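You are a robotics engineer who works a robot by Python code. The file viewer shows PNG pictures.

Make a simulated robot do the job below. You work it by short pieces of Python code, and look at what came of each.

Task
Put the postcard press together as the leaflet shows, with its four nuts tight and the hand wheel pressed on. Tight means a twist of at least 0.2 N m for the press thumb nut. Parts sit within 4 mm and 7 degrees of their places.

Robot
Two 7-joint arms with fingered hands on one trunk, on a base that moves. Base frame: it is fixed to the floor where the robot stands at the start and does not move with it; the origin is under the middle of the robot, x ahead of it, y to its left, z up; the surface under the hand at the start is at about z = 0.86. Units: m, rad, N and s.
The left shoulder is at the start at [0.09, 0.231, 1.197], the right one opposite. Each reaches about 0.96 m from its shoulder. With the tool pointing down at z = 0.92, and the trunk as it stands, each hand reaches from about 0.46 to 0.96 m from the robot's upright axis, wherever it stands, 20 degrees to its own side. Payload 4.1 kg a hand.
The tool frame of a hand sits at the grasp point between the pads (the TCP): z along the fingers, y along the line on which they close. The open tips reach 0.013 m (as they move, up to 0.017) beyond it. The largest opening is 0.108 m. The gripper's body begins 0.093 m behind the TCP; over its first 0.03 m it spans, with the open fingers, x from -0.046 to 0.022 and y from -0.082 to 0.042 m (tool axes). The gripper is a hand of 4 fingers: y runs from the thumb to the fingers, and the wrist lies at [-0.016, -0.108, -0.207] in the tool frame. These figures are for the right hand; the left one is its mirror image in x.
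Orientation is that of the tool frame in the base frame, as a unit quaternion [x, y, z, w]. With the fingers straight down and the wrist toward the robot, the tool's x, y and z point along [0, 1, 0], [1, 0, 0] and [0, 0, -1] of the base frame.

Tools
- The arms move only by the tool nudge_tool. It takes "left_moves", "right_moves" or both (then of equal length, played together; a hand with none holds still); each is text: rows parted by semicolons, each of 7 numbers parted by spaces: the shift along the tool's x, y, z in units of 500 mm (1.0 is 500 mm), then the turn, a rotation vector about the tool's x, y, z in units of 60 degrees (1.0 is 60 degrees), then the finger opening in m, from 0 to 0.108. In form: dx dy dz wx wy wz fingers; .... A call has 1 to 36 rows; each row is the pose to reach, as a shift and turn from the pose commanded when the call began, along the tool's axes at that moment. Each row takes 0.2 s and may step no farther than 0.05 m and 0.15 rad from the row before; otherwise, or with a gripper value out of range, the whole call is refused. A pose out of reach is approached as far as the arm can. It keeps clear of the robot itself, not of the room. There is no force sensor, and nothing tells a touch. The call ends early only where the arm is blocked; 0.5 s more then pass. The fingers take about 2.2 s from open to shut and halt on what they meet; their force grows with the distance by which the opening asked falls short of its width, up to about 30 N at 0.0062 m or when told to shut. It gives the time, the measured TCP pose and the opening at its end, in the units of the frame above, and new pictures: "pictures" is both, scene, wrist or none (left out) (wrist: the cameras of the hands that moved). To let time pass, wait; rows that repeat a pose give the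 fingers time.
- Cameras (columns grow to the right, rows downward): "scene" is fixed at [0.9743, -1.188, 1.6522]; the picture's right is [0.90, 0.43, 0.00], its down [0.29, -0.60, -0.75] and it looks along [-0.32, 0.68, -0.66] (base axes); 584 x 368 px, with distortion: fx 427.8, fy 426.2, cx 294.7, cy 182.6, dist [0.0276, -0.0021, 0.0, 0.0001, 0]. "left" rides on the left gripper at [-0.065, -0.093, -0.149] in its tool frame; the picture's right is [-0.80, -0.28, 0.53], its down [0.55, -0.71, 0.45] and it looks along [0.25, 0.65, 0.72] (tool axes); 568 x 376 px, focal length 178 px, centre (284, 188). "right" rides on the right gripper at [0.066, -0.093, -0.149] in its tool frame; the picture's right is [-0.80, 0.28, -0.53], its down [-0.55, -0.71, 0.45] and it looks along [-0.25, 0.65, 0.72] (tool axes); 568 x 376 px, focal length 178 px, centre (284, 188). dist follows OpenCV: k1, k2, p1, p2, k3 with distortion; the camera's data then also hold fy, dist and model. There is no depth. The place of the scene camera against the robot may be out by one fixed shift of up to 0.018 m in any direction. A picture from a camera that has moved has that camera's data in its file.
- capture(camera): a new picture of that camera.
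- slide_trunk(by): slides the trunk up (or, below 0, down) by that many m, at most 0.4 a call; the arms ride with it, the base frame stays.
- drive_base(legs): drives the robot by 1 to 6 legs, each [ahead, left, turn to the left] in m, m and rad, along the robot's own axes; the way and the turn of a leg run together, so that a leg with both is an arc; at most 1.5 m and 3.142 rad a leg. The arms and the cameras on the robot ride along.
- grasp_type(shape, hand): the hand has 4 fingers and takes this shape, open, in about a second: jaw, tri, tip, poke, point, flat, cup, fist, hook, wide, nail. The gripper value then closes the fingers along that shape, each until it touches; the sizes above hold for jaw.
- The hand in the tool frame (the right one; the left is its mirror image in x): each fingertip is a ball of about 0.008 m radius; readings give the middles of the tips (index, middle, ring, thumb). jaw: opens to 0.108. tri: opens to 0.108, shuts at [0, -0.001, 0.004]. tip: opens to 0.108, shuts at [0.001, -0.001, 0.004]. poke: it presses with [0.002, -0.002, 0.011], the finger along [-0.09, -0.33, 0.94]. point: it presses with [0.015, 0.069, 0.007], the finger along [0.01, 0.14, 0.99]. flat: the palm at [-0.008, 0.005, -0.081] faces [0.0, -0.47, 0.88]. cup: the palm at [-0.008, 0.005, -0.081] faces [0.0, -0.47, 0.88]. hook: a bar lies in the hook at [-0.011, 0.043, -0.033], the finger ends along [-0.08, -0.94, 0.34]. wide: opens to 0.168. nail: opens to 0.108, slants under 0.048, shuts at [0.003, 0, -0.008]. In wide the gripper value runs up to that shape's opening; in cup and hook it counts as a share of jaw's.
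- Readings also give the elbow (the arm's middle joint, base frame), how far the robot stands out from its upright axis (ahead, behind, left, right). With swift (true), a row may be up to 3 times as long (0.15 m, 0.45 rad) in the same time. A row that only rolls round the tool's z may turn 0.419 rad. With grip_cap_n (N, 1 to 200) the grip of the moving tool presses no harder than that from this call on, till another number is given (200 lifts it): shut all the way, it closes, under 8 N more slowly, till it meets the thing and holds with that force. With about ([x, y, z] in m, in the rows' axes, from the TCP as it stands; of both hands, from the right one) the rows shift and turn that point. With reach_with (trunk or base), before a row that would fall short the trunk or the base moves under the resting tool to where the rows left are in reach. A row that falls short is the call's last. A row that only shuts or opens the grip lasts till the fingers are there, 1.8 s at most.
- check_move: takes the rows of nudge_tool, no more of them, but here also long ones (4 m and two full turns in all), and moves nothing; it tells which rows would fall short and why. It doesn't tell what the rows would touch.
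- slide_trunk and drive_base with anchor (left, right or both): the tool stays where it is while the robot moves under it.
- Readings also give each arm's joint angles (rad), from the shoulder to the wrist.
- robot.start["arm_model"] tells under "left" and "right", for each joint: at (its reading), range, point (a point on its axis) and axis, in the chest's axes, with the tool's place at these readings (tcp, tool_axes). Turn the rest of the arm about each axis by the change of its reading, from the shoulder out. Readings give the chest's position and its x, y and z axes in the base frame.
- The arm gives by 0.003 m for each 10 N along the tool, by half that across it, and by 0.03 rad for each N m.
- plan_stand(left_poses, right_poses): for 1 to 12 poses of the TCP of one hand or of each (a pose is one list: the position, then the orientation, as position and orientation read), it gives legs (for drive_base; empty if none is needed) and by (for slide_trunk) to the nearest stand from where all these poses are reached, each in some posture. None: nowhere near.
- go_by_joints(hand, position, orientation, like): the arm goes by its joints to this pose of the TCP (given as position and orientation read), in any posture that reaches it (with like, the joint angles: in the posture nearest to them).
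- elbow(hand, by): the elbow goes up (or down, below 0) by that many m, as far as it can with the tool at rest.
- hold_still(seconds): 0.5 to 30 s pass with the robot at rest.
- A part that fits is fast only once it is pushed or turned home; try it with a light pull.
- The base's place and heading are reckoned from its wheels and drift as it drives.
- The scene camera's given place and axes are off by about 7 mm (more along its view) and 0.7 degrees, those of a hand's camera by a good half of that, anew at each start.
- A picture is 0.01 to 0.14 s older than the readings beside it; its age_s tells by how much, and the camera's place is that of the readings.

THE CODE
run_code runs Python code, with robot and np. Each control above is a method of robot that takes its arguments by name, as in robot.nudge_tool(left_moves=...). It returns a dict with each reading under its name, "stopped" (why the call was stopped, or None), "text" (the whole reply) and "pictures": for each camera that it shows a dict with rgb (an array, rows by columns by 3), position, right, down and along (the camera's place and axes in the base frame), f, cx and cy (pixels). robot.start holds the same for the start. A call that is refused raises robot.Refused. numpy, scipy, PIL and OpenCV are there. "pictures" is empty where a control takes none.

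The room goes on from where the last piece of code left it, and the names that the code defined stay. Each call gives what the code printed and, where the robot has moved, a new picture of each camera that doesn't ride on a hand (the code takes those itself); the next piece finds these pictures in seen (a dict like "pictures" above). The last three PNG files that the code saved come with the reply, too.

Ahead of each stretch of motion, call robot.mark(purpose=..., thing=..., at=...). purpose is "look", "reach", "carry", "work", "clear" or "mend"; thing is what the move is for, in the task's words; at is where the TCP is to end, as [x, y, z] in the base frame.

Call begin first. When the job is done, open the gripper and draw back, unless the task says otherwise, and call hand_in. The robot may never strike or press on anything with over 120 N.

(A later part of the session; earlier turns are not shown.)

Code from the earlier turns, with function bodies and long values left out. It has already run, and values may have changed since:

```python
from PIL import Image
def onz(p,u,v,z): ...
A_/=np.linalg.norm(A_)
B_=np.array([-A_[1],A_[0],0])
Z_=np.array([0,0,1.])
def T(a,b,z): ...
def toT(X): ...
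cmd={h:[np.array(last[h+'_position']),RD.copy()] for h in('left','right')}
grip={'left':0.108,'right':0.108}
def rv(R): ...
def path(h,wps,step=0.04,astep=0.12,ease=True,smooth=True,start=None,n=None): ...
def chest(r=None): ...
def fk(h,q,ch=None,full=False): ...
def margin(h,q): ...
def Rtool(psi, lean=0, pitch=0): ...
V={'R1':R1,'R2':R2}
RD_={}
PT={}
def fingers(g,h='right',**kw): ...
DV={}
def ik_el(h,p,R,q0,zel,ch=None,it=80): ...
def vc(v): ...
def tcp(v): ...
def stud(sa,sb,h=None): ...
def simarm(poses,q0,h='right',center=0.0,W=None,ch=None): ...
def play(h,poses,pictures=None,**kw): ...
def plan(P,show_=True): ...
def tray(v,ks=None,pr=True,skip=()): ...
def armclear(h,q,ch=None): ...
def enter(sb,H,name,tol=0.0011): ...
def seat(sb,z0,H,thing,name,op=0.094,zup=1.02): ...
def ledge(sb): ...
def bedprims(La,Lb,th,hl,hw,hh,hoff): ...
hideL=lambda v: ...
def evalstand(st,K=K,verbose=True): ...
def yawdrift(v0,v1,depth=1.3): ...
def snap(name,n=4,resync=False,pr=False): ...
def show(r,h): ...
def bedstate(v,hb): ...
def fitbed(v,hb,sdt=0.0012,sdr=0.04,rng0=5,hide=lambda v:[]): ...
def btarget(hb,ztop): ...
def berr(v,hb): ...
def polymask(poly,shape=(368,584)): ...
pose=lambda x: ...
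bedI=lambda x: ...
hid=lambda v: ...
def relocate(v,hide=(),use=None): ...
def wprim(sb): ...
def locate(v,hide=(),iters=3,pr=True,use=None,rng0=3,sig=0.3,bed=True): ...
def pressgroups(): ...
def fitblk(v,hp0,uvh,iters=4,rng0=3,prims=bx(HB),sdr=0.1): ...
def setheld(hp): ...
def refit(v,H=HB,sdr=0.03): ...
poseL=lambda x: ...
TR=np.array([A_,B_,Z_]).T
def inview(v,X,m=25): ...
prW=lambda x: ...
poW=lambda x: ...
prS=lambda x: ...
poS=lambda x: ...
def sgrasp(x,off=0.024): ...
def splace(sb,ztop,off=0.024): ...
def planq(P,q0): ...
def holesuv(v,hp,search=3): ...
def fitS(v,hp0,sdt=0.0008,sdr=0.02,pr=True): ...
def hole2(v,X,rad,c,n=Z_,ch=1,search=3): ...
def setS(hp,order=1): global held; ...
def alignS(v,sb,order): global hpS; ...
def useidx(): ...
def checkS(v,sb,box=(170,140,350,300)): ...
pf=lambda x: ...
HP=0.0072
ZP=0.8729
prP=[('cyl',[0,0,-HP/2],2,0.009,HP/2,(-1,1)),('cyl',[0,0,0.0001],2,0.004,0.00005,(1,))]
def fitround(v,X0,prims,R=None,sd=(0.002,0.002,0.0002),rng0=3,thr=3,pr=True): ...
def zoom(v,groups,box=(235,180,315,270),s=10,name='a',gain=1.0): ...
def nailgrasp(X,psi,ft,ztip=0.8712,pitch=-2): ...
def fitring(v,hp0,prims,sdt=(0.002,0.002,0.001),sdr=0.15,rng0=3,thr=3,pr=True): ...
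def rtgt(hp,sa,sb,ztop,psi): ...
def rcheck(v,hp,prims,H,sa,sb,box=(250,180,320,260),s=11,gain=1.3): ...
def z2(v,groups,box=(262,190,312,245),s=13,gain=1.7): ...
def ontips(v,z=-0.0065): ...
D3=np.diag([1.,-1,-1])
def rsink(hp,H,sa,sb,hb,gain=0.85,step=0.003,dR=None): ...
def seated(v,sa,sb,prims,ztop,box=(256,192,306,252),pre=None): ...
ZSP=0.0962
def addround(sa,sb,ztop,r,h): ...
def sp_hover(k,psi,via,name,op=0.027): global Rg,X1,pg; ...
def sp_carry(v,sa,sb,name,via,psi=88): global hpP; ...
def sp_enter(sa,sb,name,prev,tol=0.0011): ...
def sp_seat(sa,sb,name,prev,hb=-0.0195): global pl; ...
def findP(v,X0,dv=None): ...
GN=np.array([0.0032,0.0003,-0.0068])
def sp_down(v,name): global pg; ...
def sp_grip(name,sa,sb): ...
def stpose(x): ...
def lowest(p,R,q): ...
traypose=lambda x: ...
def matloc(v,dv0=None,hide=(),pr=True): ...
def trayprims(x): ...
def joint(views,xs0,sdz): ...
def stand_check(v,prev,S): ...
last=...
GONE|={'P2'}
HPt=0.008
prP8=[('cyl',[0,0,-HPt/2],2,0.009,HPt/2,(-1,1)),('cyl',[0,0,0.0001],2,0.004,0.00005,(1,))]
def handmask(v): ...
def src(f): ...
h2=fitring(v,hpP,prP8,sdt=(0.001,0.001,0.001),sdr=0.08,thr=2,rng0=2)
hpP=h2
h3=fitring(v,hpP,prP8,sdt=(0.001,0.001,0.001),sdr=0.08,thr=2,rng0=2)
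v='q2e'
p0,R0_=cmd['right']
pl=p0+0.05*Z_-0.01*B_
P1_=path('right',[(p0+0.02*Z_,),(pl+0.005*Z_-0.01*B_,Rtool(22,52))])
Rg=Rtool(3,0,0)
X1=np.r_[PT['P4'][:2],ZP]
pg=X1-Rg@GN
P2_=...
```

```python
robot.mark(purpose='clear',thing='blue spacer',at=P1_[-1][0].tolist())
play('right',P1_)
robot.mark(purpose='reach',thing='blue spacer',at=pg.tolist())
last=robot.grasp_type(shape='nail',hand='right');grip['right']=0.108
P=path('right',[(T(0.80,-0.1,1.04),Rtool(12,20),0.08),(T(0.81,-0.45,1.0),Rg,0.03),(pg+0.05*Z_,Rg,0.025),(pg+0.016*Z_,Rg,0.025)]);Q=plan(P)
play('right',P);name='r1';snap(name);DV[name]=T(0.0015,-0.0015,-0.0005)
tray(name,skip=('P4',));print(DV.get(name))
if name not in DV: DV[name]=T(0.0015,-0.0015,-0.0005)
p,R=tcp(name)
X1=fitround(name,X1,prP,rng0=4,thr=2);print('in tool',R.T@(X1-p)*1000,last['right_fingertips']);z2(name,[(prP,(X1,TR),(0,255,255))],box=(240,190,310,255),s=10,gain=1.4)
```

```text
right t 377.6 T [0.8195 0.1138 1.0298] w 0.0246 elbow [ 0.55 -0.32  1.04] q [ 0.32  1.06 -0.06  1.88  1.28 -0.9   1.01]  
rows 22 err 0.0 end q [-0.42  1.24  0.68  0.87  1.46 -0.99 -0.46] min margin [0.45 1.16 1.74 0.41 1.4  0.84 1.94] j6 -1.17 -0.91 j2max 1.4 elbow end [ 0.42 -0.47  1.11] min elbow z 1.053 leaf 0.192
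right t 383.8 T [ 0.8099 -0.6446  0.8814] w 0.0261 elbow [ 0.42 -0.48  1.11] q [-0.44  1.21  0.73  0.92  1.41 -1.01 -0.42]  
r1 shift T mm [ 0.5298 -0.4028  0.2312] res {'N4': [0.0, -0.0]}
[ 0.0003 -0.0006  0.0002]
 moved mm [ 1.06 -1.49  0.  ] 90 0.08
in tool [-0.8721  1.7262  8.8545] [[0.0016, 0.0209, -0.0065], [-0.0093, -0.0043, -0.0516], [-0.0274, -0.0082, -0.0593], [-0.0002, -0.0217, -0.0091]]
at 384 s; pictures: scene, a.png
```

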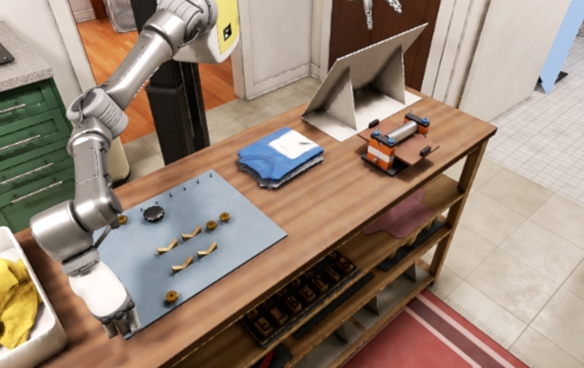

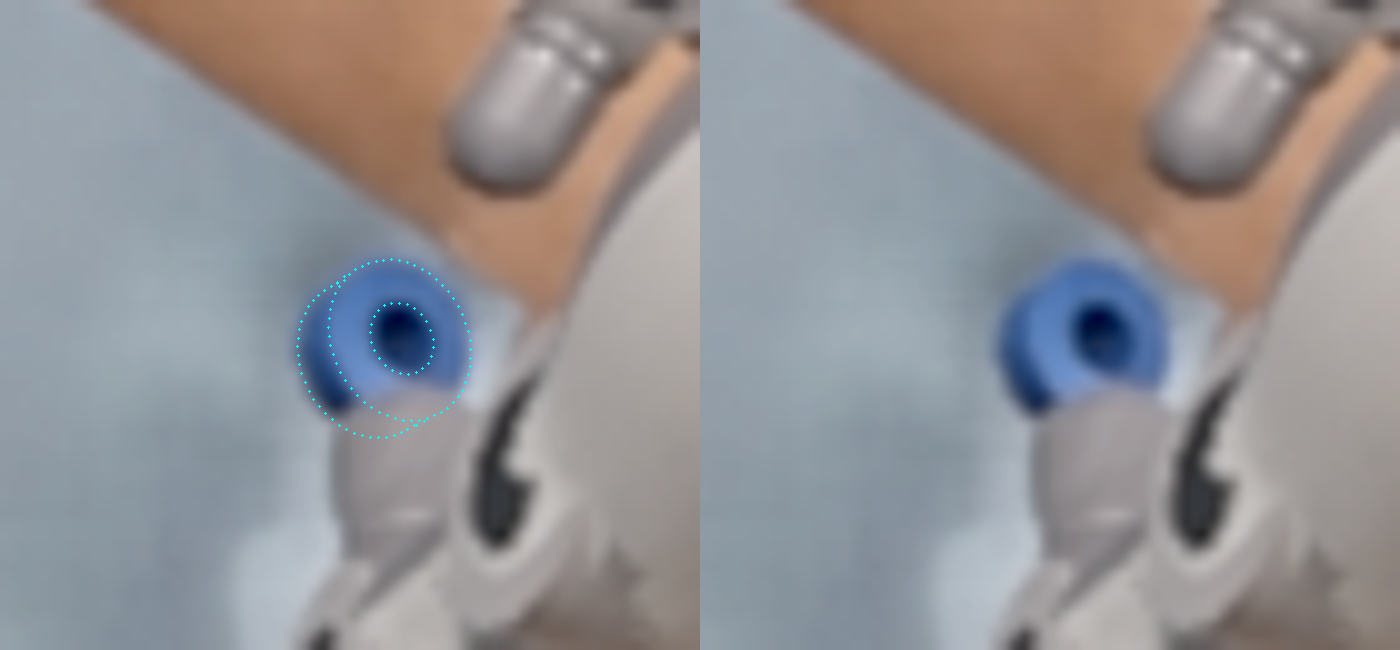

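```python
c=vc('r1')
for u in [(249,190),(270,204),(282,213),(292,220)]: print(toT(onz(c,*u,0.865)))
print('X1',toT(X1))
for k in list(RD_.keys())[-60:]:
    r,p,R=RD_[k];f=np.array(r['right_fingertips'])*1000
    if k in V: p,R=tcp(k)
    print(k,toT(p).round(4),f[0].round(1),f[3].round(1),round(f[0,1]-f[3,1],1))
```

```text
[ 0.833  -0.5946  0.865 ]
[ 0.8338 -0.624   0.865 ]
[ 0.8331 -0.6422  0.865 ]
[ 0.8332 -0.6576  0.865 ]
X1 [ 0.8148 -0.6417  0.8729]
p1h [ 0.5366 -0.2589  0.9043] [ 0.8 22.8 -6.9] [ -0.4 -23.5  -8.6] 46.3
p1a [ 0.5355 -0.2604  0.8667] [ 0.8 22.8 -6.9] [  0.2 -23.7 -10.4] 46.5
p1b [ 0.5352 -0.2605  0.8659] [ 0.6 22.7 -7.9] [  0.5 -18.2  -9.5] 40.9
p1c [ 0.5362 -0.2607  0.8656] [ 1.5 20.2 -8.1] [  1.3 -10.7  -9.2] 30.9
p1d [ 0.5359 -0.2572  0.8857] [ 1.5 20.2 -8.1] [  1.6 -10.2 -10.2] 30.4
q1a [0.8205 0.2936 0.9863] [ 3.7  7.  -8. ] [ 2.6 -4.6 -9.5] 11.6
p1i [ 0.6575 -0.1138  0.9317] [ 2.4 21.8 -7.4] [ -0.1 -22.7  -8.8] 44.5
p1j [ 0.6612 -0.1141  0.8998] [ 2.1 21.6 -7.4] [ -0.1 -22.7  -8.8] 44.3
p1k [ 0.6608 -0.1143  0.897 ] [ 1.1 21.3 -8. ] [ -0.1 -22.7  -8.8] 44.0
p1l [ 0.6609 -0.1142  0.8966] [ 3.1 15.  -8.1] [  1.2 -13.2  -8.9] 28.2
p1m0 [ 0.658  -0.1128  0.9146] [ 2.  15.7 -7.5] [  1.2 -13.2  -8.9] 28.9
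p1m1 [ 0.658  -0.1128  0.9146] [ 2.  15.7 -7.5] [  1.2 -13.2  -8.9] 28.9
p1m2 [ 0.658  -0.1128  0.9146] [ 2.  15.7 -7.5] [  1.2 -13.2  -8.9] 28.9
p1m [ 0.658  -0.1128  0.9146] [ 2.  15.7 -7.5] [  1.2 -13.2  -8.9] 28.9
p1n [ 0.6582 -0.1128  0.9143] [ 2.  13.6 -7.6] [  1.1 -13.8  -8.2] 27.4
p1o [0.6605 0.0062 0.914 ] [ 3.3  7.5 -7.1] [ 3.5 -4.2 -8.2] 11.7
p1p [ 0.6567 -0.1099  0.9234] [ 9.3 20.5  3.7] [ -0.8 -21.4   3.4] 41.9
p1q [ 0.6569 -0.1082  0.9112] [ 9.3 21.4  4.1] [ -0.6 -22.1   3.3] 43.5
p1r [ 0.6569 -0.1086  0.9106] [10.8  7.4  3.7] [  0.  -16.    3.9] 23.4
p1s [ 0.6558 -0.1103  0.9283] [9.4 4.4 4.5] [ 0.4 -9.5  2.9] 13.9
p1t [ 0.6559 -0.1103  0.9283] [9.4 3.8 3.8] [ 0.5 -7.   2.2] 10.8
p1u [ 0.6621 -0.1075  0.9163] [ 2.1 20.6 -8.8] [  0.7 -22.2  -9.5] 42.8
p1v [ 0.6619 -0.1094  0.8984] [ 1.5 22.6 -8.2] [  0.7 -22.2  -9.5] 44.8
p1w [ 0.6617 -0.1094  0.8979] [ 2.2 15.3 -8. ] [  2.1 -15.4  -9.1] 30.7
p1x [ 0.66   -0.1083  0.9147] [ 2.  14.5 -6.2] [  2.1 -15.4  -9.1] 29.9
p1y [ 0.6599 -0.1083  0.9146] [ 2.  14.5 -6.2] [  2.1 -15.4  -9.1] 29.9
q1b [0.7678 0.1384 0.9881] [ 2.  14.5 -6.2] [  2.1 -15.4  -9.1] 29.9
q1c [0.7692 0.1407 0.9851] [ 2.  14.5 -6.2] [  2.1 -15.4  -9.1] 29.9
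q1d [0.7713 0.142  0.9732] [ 2.  14.5 -6.2] [  2.1 -15.4  -9.1] 29.9
q1e [0.7695 0.1412 0.9668] [ 2.  14.5 -6.2] [  2.1 -15.4  -9.1] 29.9
q1f [0.7695 0.1435 0.9629] [ 2.  14.5 -6.2] [  2.1 -15.4  -9.1] 29.9
q1g [0.7694 0.1413 0.9626] [ 1.1 21.9 -7.5] [  0.2 -21.8  -9. ] 43.7
p3h [ 0.5961 -0.3992  0.8827] [ 1.1 21.9 -7.5] [  0.2 -21.8  -9. ] 43.7
p3a [ 0.5953 -0.3976  0.8675] [ 0.9 21.9 -7.9] [  0.2 -21.8  -9. ] 43.7
p3b [ 0.5931 -0.3943  0.8664] [ 2.1 14.6 -8.5] [  1.6 -13.6  -8.9] 28.2
p3c [ 0.5952 -0.3943  0.8836] [ 2.5 15.8 -8. ] [  1.6 -13.6  -8.9] 29.4
p3d [ 0.5953 -0.3944  0.8832] [ 2.5 15.8 -8. ] [  1.6 -13.6  -8.9] 29.4
q3a [0.8219 0.2952 0.9898] [ 2.5 15.8 -8. ] [  1.6 -13.6  -8.9] 29.4
q3b [0.8215 0.2974 0.9816] [ 2.5 15.8 -8. ] [  1.6 -13.6  -8.9] 29.4
q3c [0.8219 0.2961 0.9717] [ 2.5 15.8 -8. ] [  1.6 -13.6  -8.9] 29.4
q3d [0.8204 0.2967 0.9626] [ 0.6 21.2 -7.4] [  0.1 -21.7  -7.3] 42.9
p2h [ 0.5073 -0.3525  0.8837] [ 1.3 21.  -5.8] [  0.1 -21.7  -7.3] 42.7
p2a [ 0.5086 -0.3542  0.8663] [ 2.7 20.8 -8.4] [  0.1 -21.7  -7.3] 42.5
p2b [ 0.509  -0.3538  0.8666] [ 1.6 17.  -7.1] [  1.2 -14.   -6.9] 31.0
p2c [ 0.5095 -0.3527  0.8837] [ 3.1 11.4 -7.1] [ 2.1 -7.2 -8.2] 18.6
p2d [ 0.5054 -0.3517  0.8655] [ 2.1 19.7 -8.2] [  0.3 -22.3  -8.9] 42.0
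p2e [ 0.5057 -0.3508  0.8673] [ 1.9  8.5 -8.2] [ 2.9 -5.5 -9.3] 14.0
p2f [ 0.505  -0.3505  0.8665] [ 1.9  8.5 -8.2] [ 2.9 -5.5 -9.3] 14.0
p2g [ 0.4807 -0.3525  0.8947] [ 0.6 19.1  3.4] [ -1.3 -21.3   2.8] 40.4
p2i [ 0.4799 -0.3502  0.8724] [-0.2 20.6  3.7] [ -0.7 -22.3   2.6] 42.9
p2j [ 0.4793 -0.3496  0.8699] [ 0.6 18.6  4.5] [ -1.  -22.2   3.9] 40.8
p2k [ 0.4753 -0.3483  0.8722] [-0.1 14.5  4.7] [  0.9 -13.9   4.7] 28.4
p2l [ 0.4762 -0.348   0.887 ] [-0.1 14.5  4.7] [  0.9 -13.9   4.7] 28.4
p2m [ 0.476  -0.3479  0.8871] [-0.1 14.5  4.7] [  0.9 -13.9   4.7] 28.4
q2a [0.8191 0.1343 0.9969] [ 0.4 14.5  5.2] [  0.4 -14.8   3.6] 29.3
q2b [0.8199 0.1358 0.9914] [ 0.4 14.5  5.2] [  0.4 -14.8   3.6] 29.3
q2c [0.8214 0.1371 0.9817] [ 0.5 13.5  4.4] [  0.2 -12.8   2.9] 26.3
q2d [0.8209 0.1358 0.9726] [ 0.5 13.5  4.4] [  0.2 -12.8   2.9] 26.3
q2e [0.8211 0.1366 0.9729] [ 0.  20.   4.9] [ -0.8 -22.7   2.8] 42.7
r1 [ 0.813  -0.641   0.8818] [ 1.6 20.9 -6.5] [ -0.2 -21.7  -9.1] 42.6
at 384 s; pictures: none, as the robot has not moved
```

```python
ims=[]
for v in ['p1a','p1c','p1d','p1k','p1l','p1v','p1w','p1y','p3a','p3b','p3d','p2a','p2b','p2d']:
    print(v,end='');
    try: hh=ontips(v)
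    except Exception as ex: print(ex)
    ims.append(zoom(v,[],gain=1.6,name=None,s=6,box=(262,192,306,246)))
Image.fromarray(np.vstack([np.hstack(ims[:7]),np.hstack(ims[7:])])).save('a.png')
```

```text
p1a spacer in tool mm [-0.48  0.12 -6.5 ]
p1c spacer in tool mm [ 2.31  0.21 -6.5 ]
p1d spacer in tool mm [ 2.33  0.43 -6.5 ]
p1k spacer in tool mm [ 3.88 -2.76 -6.5 ]
p1l spacer in tool mm [ 3.07 -1.34 -6.5 ]
p1v spacer in tool mm [ 2.66 -0.65 -6.5 ]
p1w spacer in tool mm [ 3.27  0.82 -6.5 ]
p1y spacer in tool mm [ 3.38  0.29 -6.5 ]
p3a spacer in tool mm [ 3.41 -0.79 -6.5 ]
p3b spacer in tool mm [ 3.83  1.73 -6.5 ]
p3d spacer in tool mm [ 4.08  1.64 -6.5 ]
p2a spacer in tool mm [ 2.98  1.09 -6.5 ]
p2b spacer in tool mm [ 3.93  1.57 -6.5 ]
p2d spacer in tool mm [ 4.25  0.67 -6.5 ]
at 384 s; pictures: a.png
```

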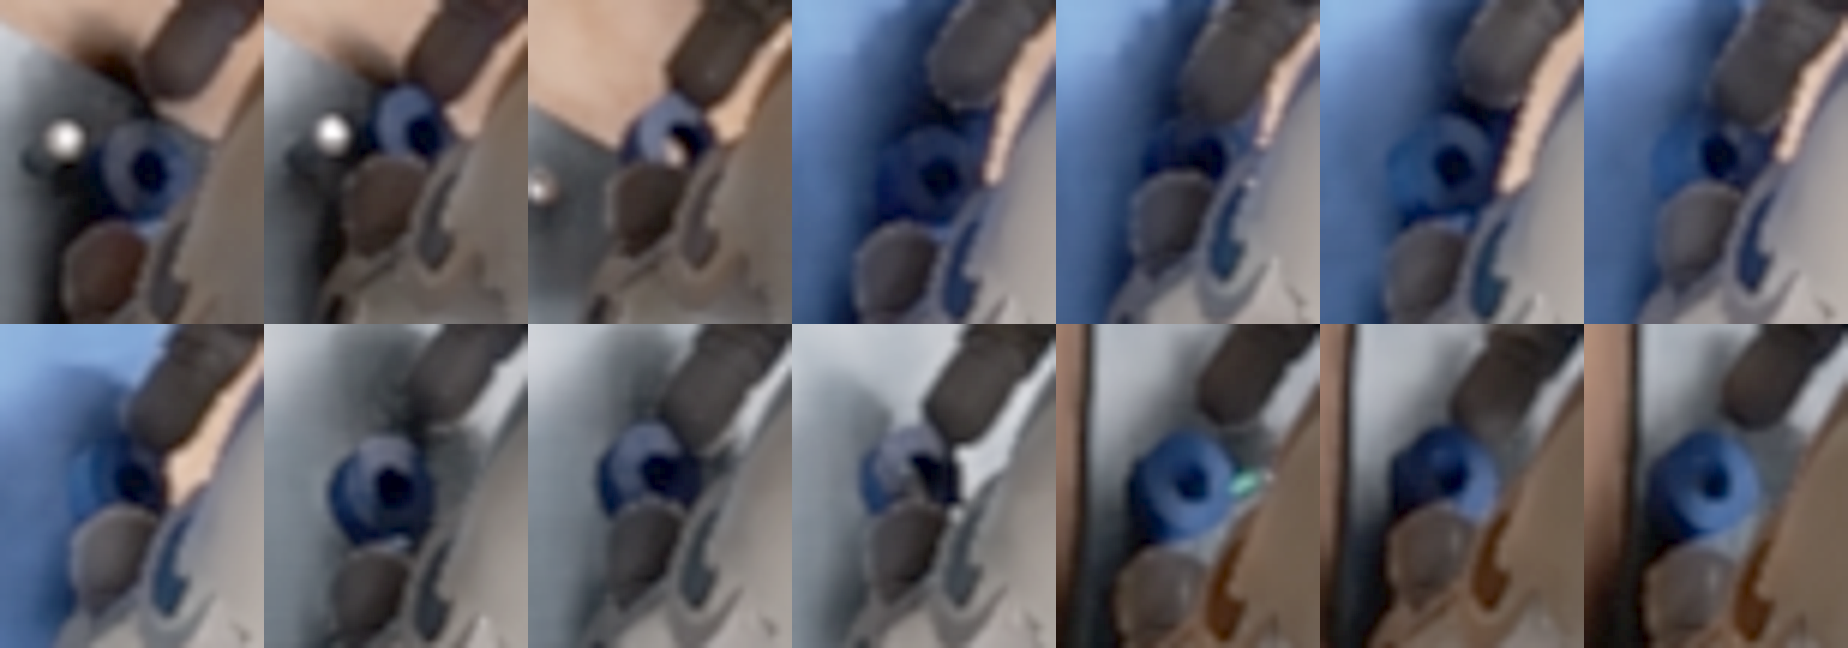

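```python
GN=np.array([0.0028,0.0,-0.0068])
pg=X1-Rg@GN;pg[2]=0.8657
p,R=tcp('r1');print(np.degrees(rv(R.T@Rg)));cmd['right'][0]=0.1*cmd['right'][0]+0.9*p;p0=cmd['right'][0]
play('right',[(np.r_[pg[:2],z],Rg,0.0215) for z in np.linspace(p0[2],pg[2],6)[1:]]);name='r1a';snap(name);DV[name]=DV['r1'].copy()
print(toT(tcp(name)[0]),last['right_fingertips']);hh=ontips(name)
```

```text
[-0.1088 -0.1677 -0.0972]
right t 385.1 T [ 0.8124 -0.6471  0.8686] w 0.0215 elbow [ 0.42 -0.47  1.1 ] q [-0.4   1.21  0.71  0.87  1.41 -1.   -0.47]  
[ 0.8147 -0.6429  0.8682] [[0.0015, 0.0183, -0.0071], [-0.0093, -0.0043, -0.0516], [-0.0274, -0.0082, -0.0593], [0.0002, -0.0187, -0.0083]]
 spacer in tool mm [ 2.11 -1.31 -6.5 ]
at 385 s; pictures: scene, a.png
```

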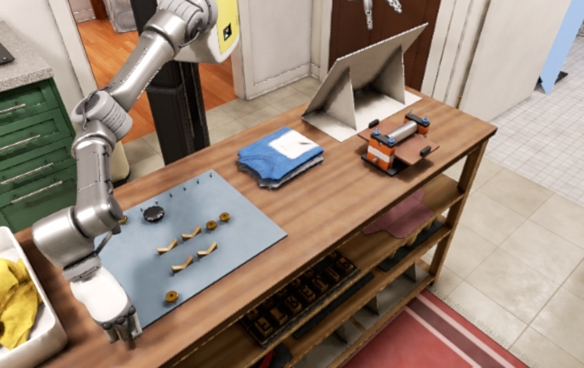

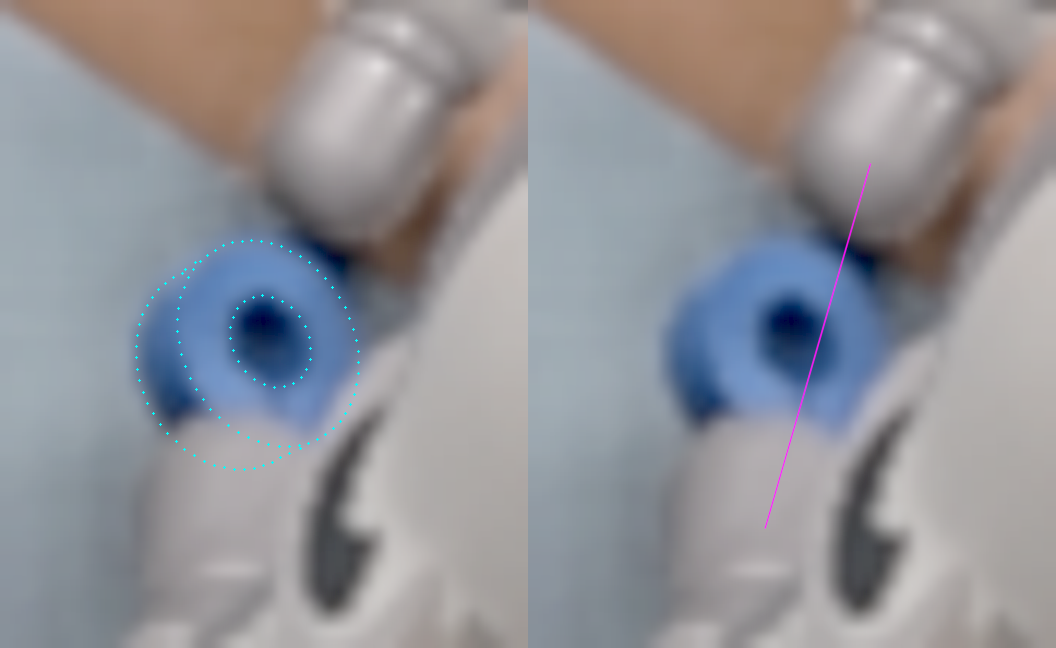

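```python
p0,R0_=cmd['right']
p1=p0-0.0016*Z_-0.0009*R0_[:,0]
play('right',[(p1,R0_,grip['right'])]);name='r1a';snap(name);DV[name]=DV['r1'].copy()
p,R=tcp(name);print(toT(p),last['right_fingertips'],R.T@(X1-p)*1000);hh=ontips(name,z=(R.T@(X1-p))[2])
```

```text
right t 385.7 T [ 0.8114 -0.6485  0.8695] w 0.0229 elbow [ 0.43 -0.47  1.1 ] q [-0.39  1.21  0.7   0.86  1.42 -1.   -0.48]  
[ 0.8149 -0.6441  0.8668] [[0.0015, 0.018, -0.0082], [-0.0093, -0.0043, -0.0516], [-0.0274, -0.0082, -0.0593], [0.0002, -0.0187, -0.0083]] [ 2.4144 -0.0306 -6.1217]
 spacer in tool mm [ 2.29 -0.06 -6.12]
at 386 s; pictures: scene, a.png
```

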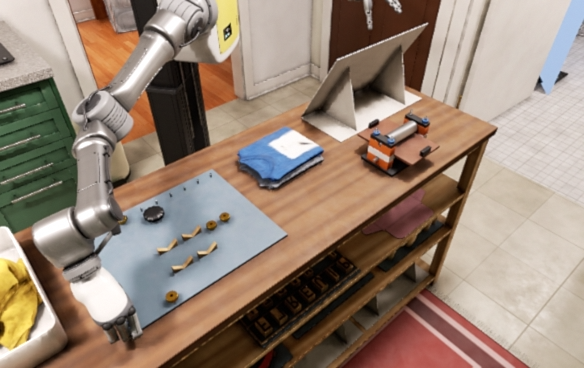

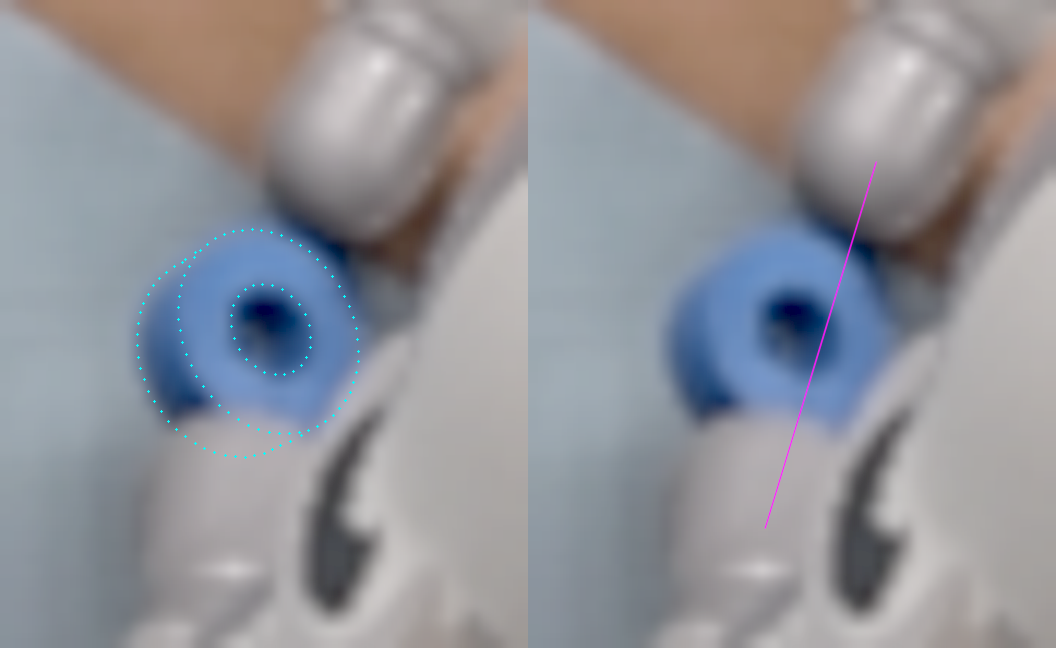

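```python
sp_grip('r1',-1,1)
for v in ['r1b','r1c']:
    if v in V: print(toT(tcp(v)[0]))
```

```text
right t 386.4 T [ 0.812  -0.6488  0.87  ] w 0.0149 elbow [ 0.43 -0.47  1.1 ] q [-0.39  1.21  0.71  0.86  1.42 -1.   -0.48]  
[[0.002, 0.0167, -0.0079], [-0.0093, -0.0043, -0.0516], [-0.0274, -0.0082, -0.0593], [0.0007, -0.014, -0.009]]
right t 387.4 T [ 0.8105 -0.6481  0.8838] w 0.0142 elbow [ 0.42 -0.47  1.11] q [-0.43  1.22  0.73  0.9   1.41 -1.02 -0.44]  
[[0.0021, 0.0151, -0.0067], [-0.0095, -0.0038, -0.0548], [-0.0266, -0.0069, -0.0627], [0.0007, -0.014, -0.009]]
[ 0.8154 -0.6444  0.8672]
[ 0.8139 -0.6461  0.8832]
at 387 s; pictures: scene, a.png
```

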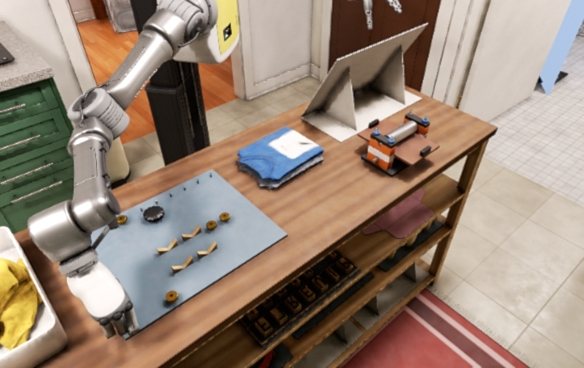

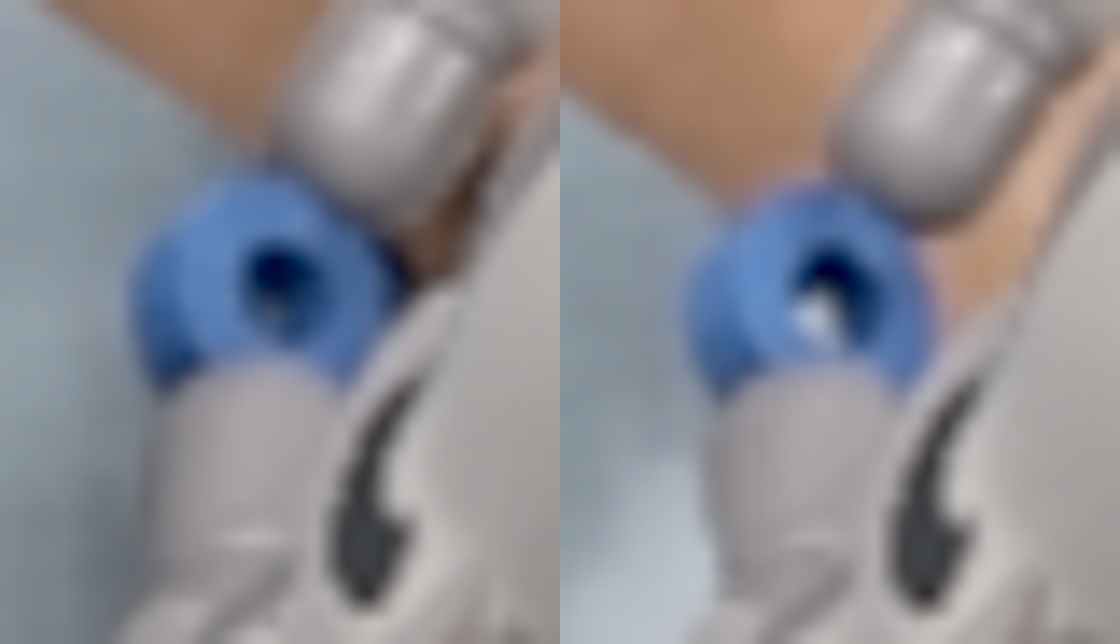

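```python
ft=np.array(last['right_fingertips']);mid=(ft[0]+ft[3])/2
hpP=fitring('r1c',(np.array([0.003,mid[1]+0.0005,-0.0061]),D3),prP,sdt=(0.002,0.001,0.0004),sdr=0.08,thr=2,rng0=2)
cmd['right'][0]=0.5*(cmd['right'][0]+tcp('r1c')[0]);p0=cmd['right'][0]
P=path('right',[(p0+0.022*Z_-0.01*A_,),(T(0.785,-0.55,0.91),Rtool(10)),(T(0.78,-0.36,0.915),Rtool(35))],step=0.036);Q=plan(P)
play('right',P);snap('r1d');print(last['right_fingertips'])
hp2=fitring('r1d',hpP,prP,sdt=(0.002,0.001,0.0004),sdr=0.08,thr=2,rng0=2)
Image.fromarray(np.hstack([zoom(v,[],gain=1.4,name=None,s=14,box=(264,196,304,242)) for v in ['r1c','r1d']])).save('a.png')
# placing pose
for psi in (60,75,88):
    Rt=Rtool(psi,0,0);cb=hp2[0]-HP*hp2[1][:,2];pt=stud(-1,1)+0.0075*Z_-Rt@cb
    P=path('right',[(T(0.78,-0.15,0.97),Rtool(50)),(T(0.77,0.05,1.025),Rt),(pt+0.03*Z_-0.05*B_,Rt),(pt+0.006*Z_,Rt),(pt,Rt)],step=0.036);Q=plan(P)
```

```text
in hand mm [ 3.66  1.48 -6.09] up [-0.036  0.024 -0.999] sd [ 0.2  0.3  0.4 53.9 42.7] 73 0.15
rows 11 err 0.0 end q [-0.59  1.12  0.67  1.8   1.37 -1.08 -0.18] min margin [0.5  1.34 1.75 0.71 1.45 0.93 2.57] j6 -1.08 -1.03 j2max 1.23 elbow end [ 0.36 -0.49  1.09] min elbow z 1.091 leaf 0.427
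right t 390.1 T [ 0.778  -0.3628  0.9163] w 0.015 elbow [ 0.36 -0.5   1.09] q [-0.63  1.12  0.7   1.82  1.38 -1.06 -0.17]  
[[0.0018, 0.0162, -0.0075], [-0.0095, -0.0038, -0.0548], [-0.0266, -0.0069, -0.0627], [0.0007, -0.014, -0.009]]
 in hand mm [ 3.54  1.74 -6.06] up [-0.022  0.032 -0.999] sd [ 0.2  0.3  0.4 44.9 38. ] 72 0.18
rows 21 err 0.0 end q [ 0.93  0.79 -0.67  1.69  0.92 -1.31  0.48] min margin [0.56 1.17 1.9  0.43 1.48 0.65 2.52] j6 -1.35 -1.06 j2max 1.4 elbow end [ 0.62 -0.12  1.09] min elbow z 1.086 leaf 0.043
rows 21 err 0.0 end q [ 0.95  0.8  -0.64  1.62  1.12 -1.26  0.15] min margin [0.56 1.16 1.91 0.47 1.39 0.7  2.85] j6 -1.31 -1.06 j2max 1.4 elbow end [ 0.63 -0.11  1.09] min elbow z 1.094 leaf 0.059
rows 21 err 0.0 end q [ 0.98  0.79 -0.61  1.53  1.29 -1.28 -0.16] min margin [0.56 1.16 1.91 0.48 1.24 0.68 2.71] j6 -1.33 -1.06 j2max 1.41 elbow end [ 0.63 -0.11  1.1 ] min elbow z 1.097 leaf 0.078
at 390 s; pictures: scene, a.png
```

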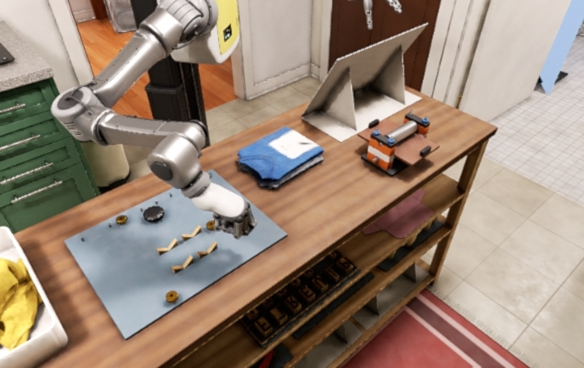

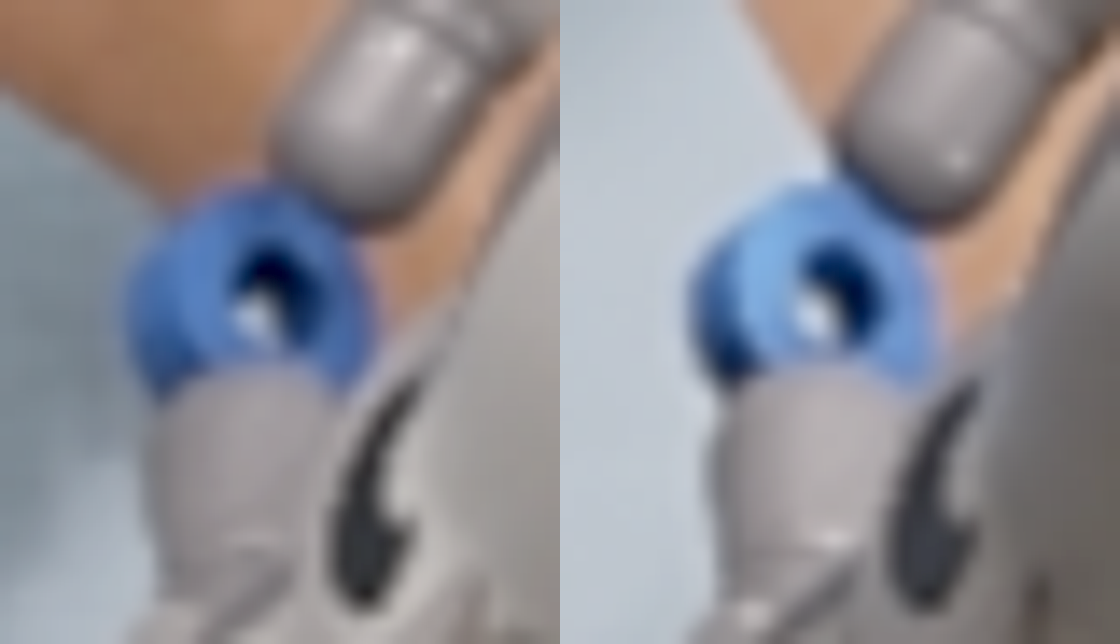

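```python
hpP=hp2
Rt=Rtool(62,0,0);cb=hpP[0]-HP*hpP[1][:,2];pt=stud(-1,1)+0.0075*Z_-Rt@cb
P=path('right',[(T(0.78,-0.15,0.97),Rtool(50)),(T(0.77,0.05,1.022),Rt),(pt+0.026*Z_-0.05*B_,Rt),(pt+0.006*Z_,Rt),(pt,Rt)],step=0.036);Q=plan(P)
play('right',P);name='q4a';snap(name);print(last['right_fingertips'])
DV[name]=T(0.001,-0.0022,-0.0007);locate(name,use=useidx())
hpP=fitring(name,hpP,prP,sdt=(0.001,0.001,0.0003),sdr=0.08,thr=2,rng0=2)
e=rcheck(name,hpP,prP,HP,-1,1,box=(256,192,306,252),s=13,gain=1.5)
```

```text
rows 21 err 0.0 end q [ 0.93  0.79 -0.66  1.68  0.95 -1.3   0.43] min margin [0.56 1.17 1.9  0.43 1.48 0.67 2.57] j6 -1.34 -1.06 j2max 1.4 elbow end [ 0.62 -0.12  1.09] min elbow z 1.087 leaf 0.044
right t 395.4 T [0.7688 0.2927 0.9924] w 0.015 elbow [ 0.63 -0.12  1.09] q [ 0.92  0.81 -0.65  1.71  0.95 -1.32  0.45]  
[[0.0018, 0.0162, -0.0075], [-0.0095, -0.0038, -0.0548], [-0.0266, -0.0069, -0.0627], [0.0007, -0.014, -0.009]]
q4a shift [ 0.91 -1.99  0.31] sd [0.28 0.26 0.42] n 129 114 med 0.26 0.33
 in hand mm [ 3.68  1.19 -5.98] up [ 0.02   0.059 -0.998] sd [ 0.2  0.3  0.3 48.2 44. ] 73 0.25
 bottom-tip mm [-0.01 -0.16  8.03] up [0.013 0.059 0.998]
at 395 s; pictures: scene, a.png
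```

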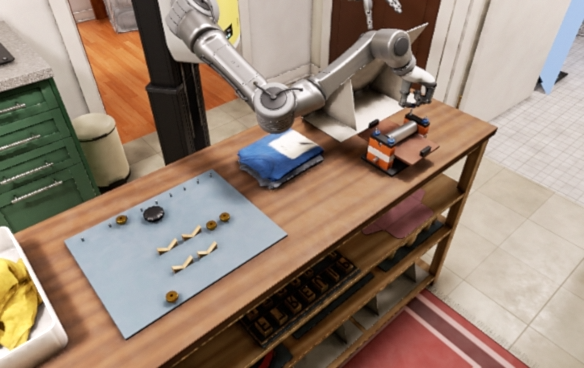

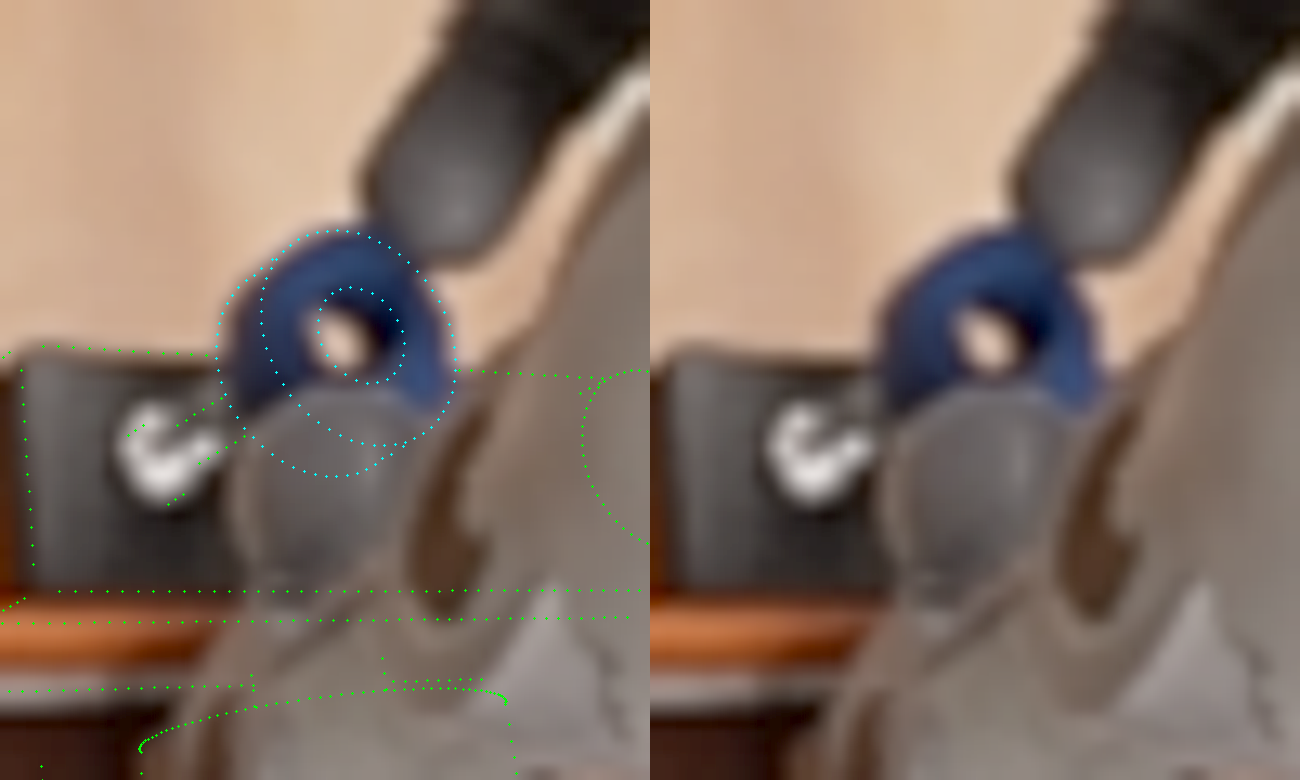

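```python
ok=sp_enter(-1,1,'q4','q4a');print(ok)
```

```text
right t 396.3 T [0.7684 0.2914 0.986 ] w 0.015 elbow [ 0.63 -0.12  1.08] q [ 0.92  0.8  -0.65  1.71  0.94 -1.31  0.45]  
q4b shift [ 0.84 -1.88  1.12] sd [0.27 0.25 0.41] n 125 118 med 0.25 0.48
 bottom-tip mm [ 0.64 -0.48  2.01] up [0.015 0.06  0.998]
right t 397.8 T [0.7681 0.2928 0.9732] w 0.015 elbow [ 0.62 -0.12  1.08] q [ 0.9   0.8  -0.66  1.71  0.92 -1.29  0.45]  
q4c shift [ 0.74 -2.08 -1.23] sd [0.27 0.26 0.39] n 105 122 med 0.21 0.4
[[0.0018, 0.0162, -0.0075], [-0.0095, -0.0038, -0.0548], [-0.0266, -0.0069, -0.0627], [0.0007, -0.014, -0.009]]
 bottom-tip mm [-0.7  -0.25 -9.99] up [0.013 0.059 0.998]
True
at 398 s; pictures: scene, a.png
```

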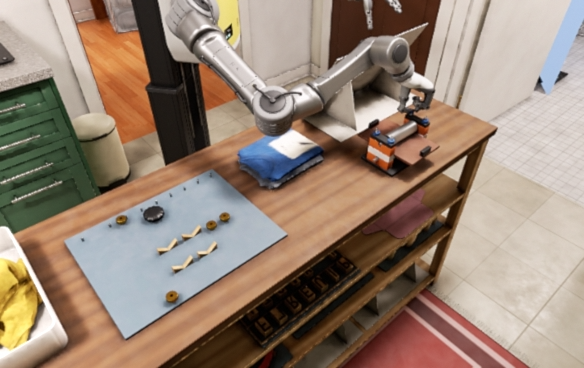

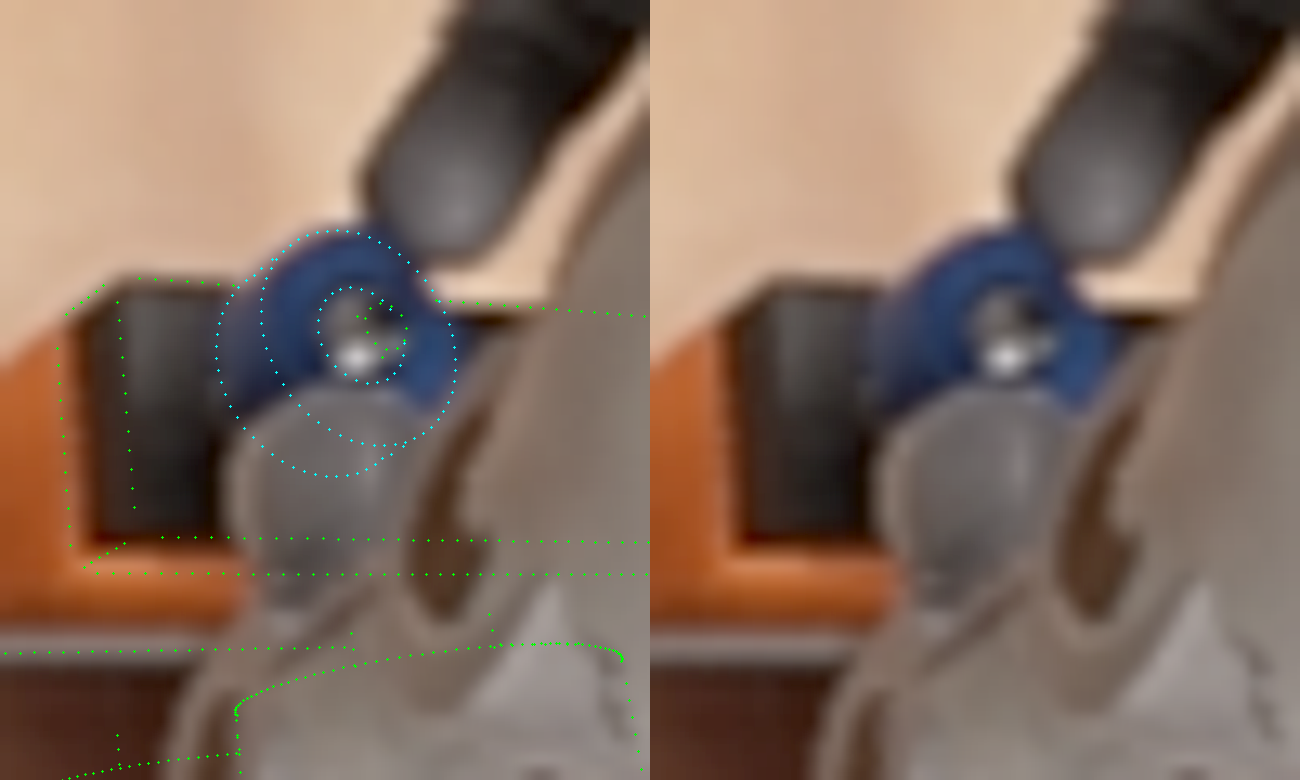

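```python
sp_seat(-1,1,'q4d','q4c');GONE.add('P4')
```

```text
right t 399.0 T [0.768  0.2912 0.9637] w 0.0151 elbow [ 0.62 -0.12  1.07] q [ 0.89  0.79 -0.67  1.7   0.91 -1.28  0.44]  
right t 400.5 T [0.7691 0.2929 0.9633] w 0.0277 elbow [ 0.62 -0.13  1.07] q [ 0.89  0.79 -0.67  1.7   0.91 -1.28  0.44]  
[[0.001, 0.0223, -0.0081], [-0.0091, -0.0043, -0.0508], [-0.0274, -0.0081, -0.0605], [0.0003, -0.0221, -0.0084]]
q4d shift [-0.05 -1.84 -0.2 ] sd [0.26 0.22 0.35] n 100 121 med 0.19 0.47
 top - place mm [-0.44  0.42  0.32] up [0.029 0.002 1.   ]
at 400 s; pictures: scene, a.png
```

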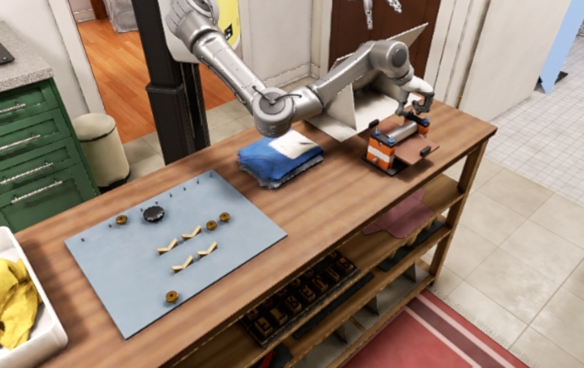

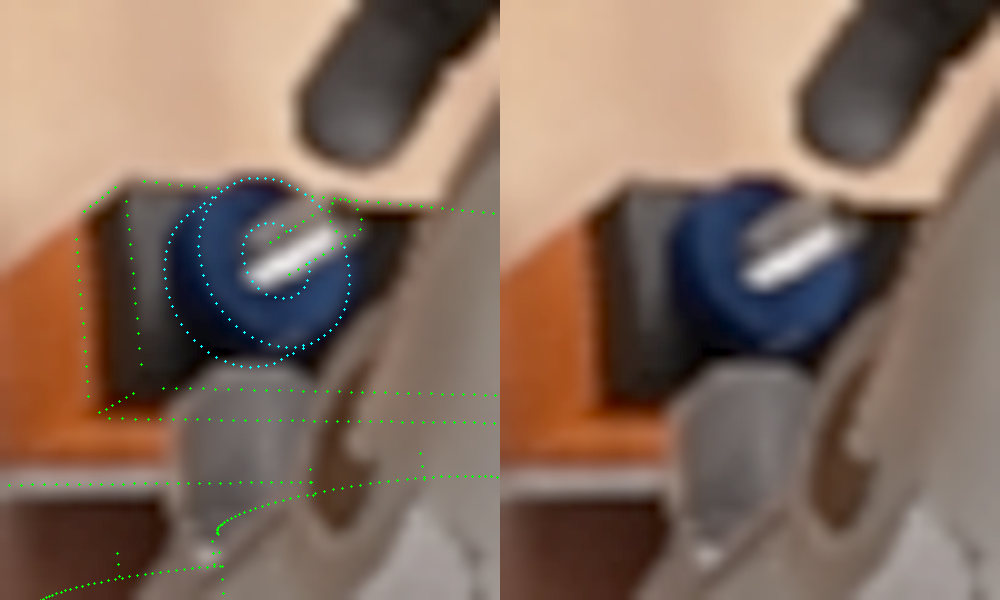

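```python
cp0,cR0=chest();print(cp0,toT(cp0))
def sweep(sa,sb,dz,zel,z=0.992,psi0=80):
    ch=(cp0+dz*Z_,cR0);p=np.r_[stud(sa,sb)[:2],z]
    q0,e=ik_el('right',p,Rtool(psi0),last['right_joint angles'],zel+dz,ch)
    out={}
    for sg in (1,-1):
        ps=np.arange(psi0,psi0+sg*200,sg*5);Q=simarm([(p,Rtool(x)) for x in ps],q0,ch=ch);lim=None
        for x,q in zip(ps,Q):
            pp_,RR=fk('right',q,ch);er=np.linalg.norm(pp_-p)+0.3*np.linalg.norm(rv(RR.T@Rtool(x)));m=margin('right',q);cl=armclear('right',q,ch)
            if er>0.002 or m.min()<0.12 or cl<0.02: lim=(int(x-sg*5),'j%d'%(m.argmin()+1) if m.min()<0.12 else 'leaf' if cl<0.02 else 'err');break
        out[sg]=lim
    return out[-1],out[1],round(e,4)
for dz in (0,0.08,0.15,0.22):
    for zel in (1.0,1.08):
        print(dz,zel,[sweep(sa,sb,dz,zel) for sa,sb in [(-1,-1),(1,-1),(-1,1),(1,1)]])
```

```text
[ 0.0508 -0.0174  1.2083] [0.0535 0.0045 1.2083]
0 1.0 [((25, 'j6'), (125, 'j6'), np.float64(0.0)), ((10, 'j6'), (110, 'j6'), np.float64(0.0)), ((75, 'leaf'), (120, 'j6'), np.float64(0.0)), ((60, 'leaf'), (130, 'err'), np.float64(0.0325))]
0 1.08 [((10, 'j6'), (150, 'j6'), np.float64(0.0)), ((0, 'j6'), (140, 'j6'), np.float64(0.0)), ((30, 'leaf'), (155, 'j6'), np.float64(0.0)), ((10, 'leaf'), (130, 'err'), np.float64(0.0))]
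0.08 1.0 [((0, 'j6'), (150, 'j6'), np.float64(0.0)), ((-15, 'j6'), (140, 'j6'), np.float64(0.0)), ((50, 'leaf'), (155, 'err'), np.float64(0.0)), ((80, 'leaf'), (125, 'err'), np.float64(0.0))]
0.08 1.08 [((-5, 'j6'), (165, 'j6'), np.float64(0.0)), ((-15, 'j6'), (155, 'j6'), np.float64(0.0)), ((25, 'leaf'), (155, 'err'), np.float64(0.0)), ((10, 'leaf'), (125, 'err'), np.float64(0.0))]
0.15 1.0 [((-5, 'leaf'), (165, 'j6'), np.float64(0.0)), ((-30, 'leaf'), (165, 'j6'), np.float64(0.0)), ((45, 'leaf'), (145, 'err'), np.float64(0.0)), ((45, 'leaf'), (120, 'err'), np.float64(0.0))]
0.15 1.08 [((-20, 'j6'), (180, 'j6'), np.float64(0.0)), ((-30, 'j6'), (165, 'err'), np.float64(0.0)), ((15, 'leaf'), (145, 'err'), np.float64(0.0)), ((0, 'leaf'), (120, 'err'), np.float64(0.0))]
0.22 1.0 [((-10, 'leaf'), (190, 'j6'), np.float64(0.0)), ((-35, 'leaf'), (145, 'err'), np.float64(0.0)), ((35, 'leaf'), (135, 'err'), np.float64(0.0)), ((30, 'leaf'), (110, 'err'), np.float64(0.0))]
0.22 1.08 [((-35, 'j6'), (215, 'j6'), np.float64(0.0)), ((-50, 'j6'), (145, 'err'), np.float64(0.0)), ((-15, 'leaf'), (135, 'err'), np.float64(0.0)), ((-50, 'err'), (110, 'err'), np.float64(0.0))]
at 400 s; pictures: none, as the robot has not moved
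```

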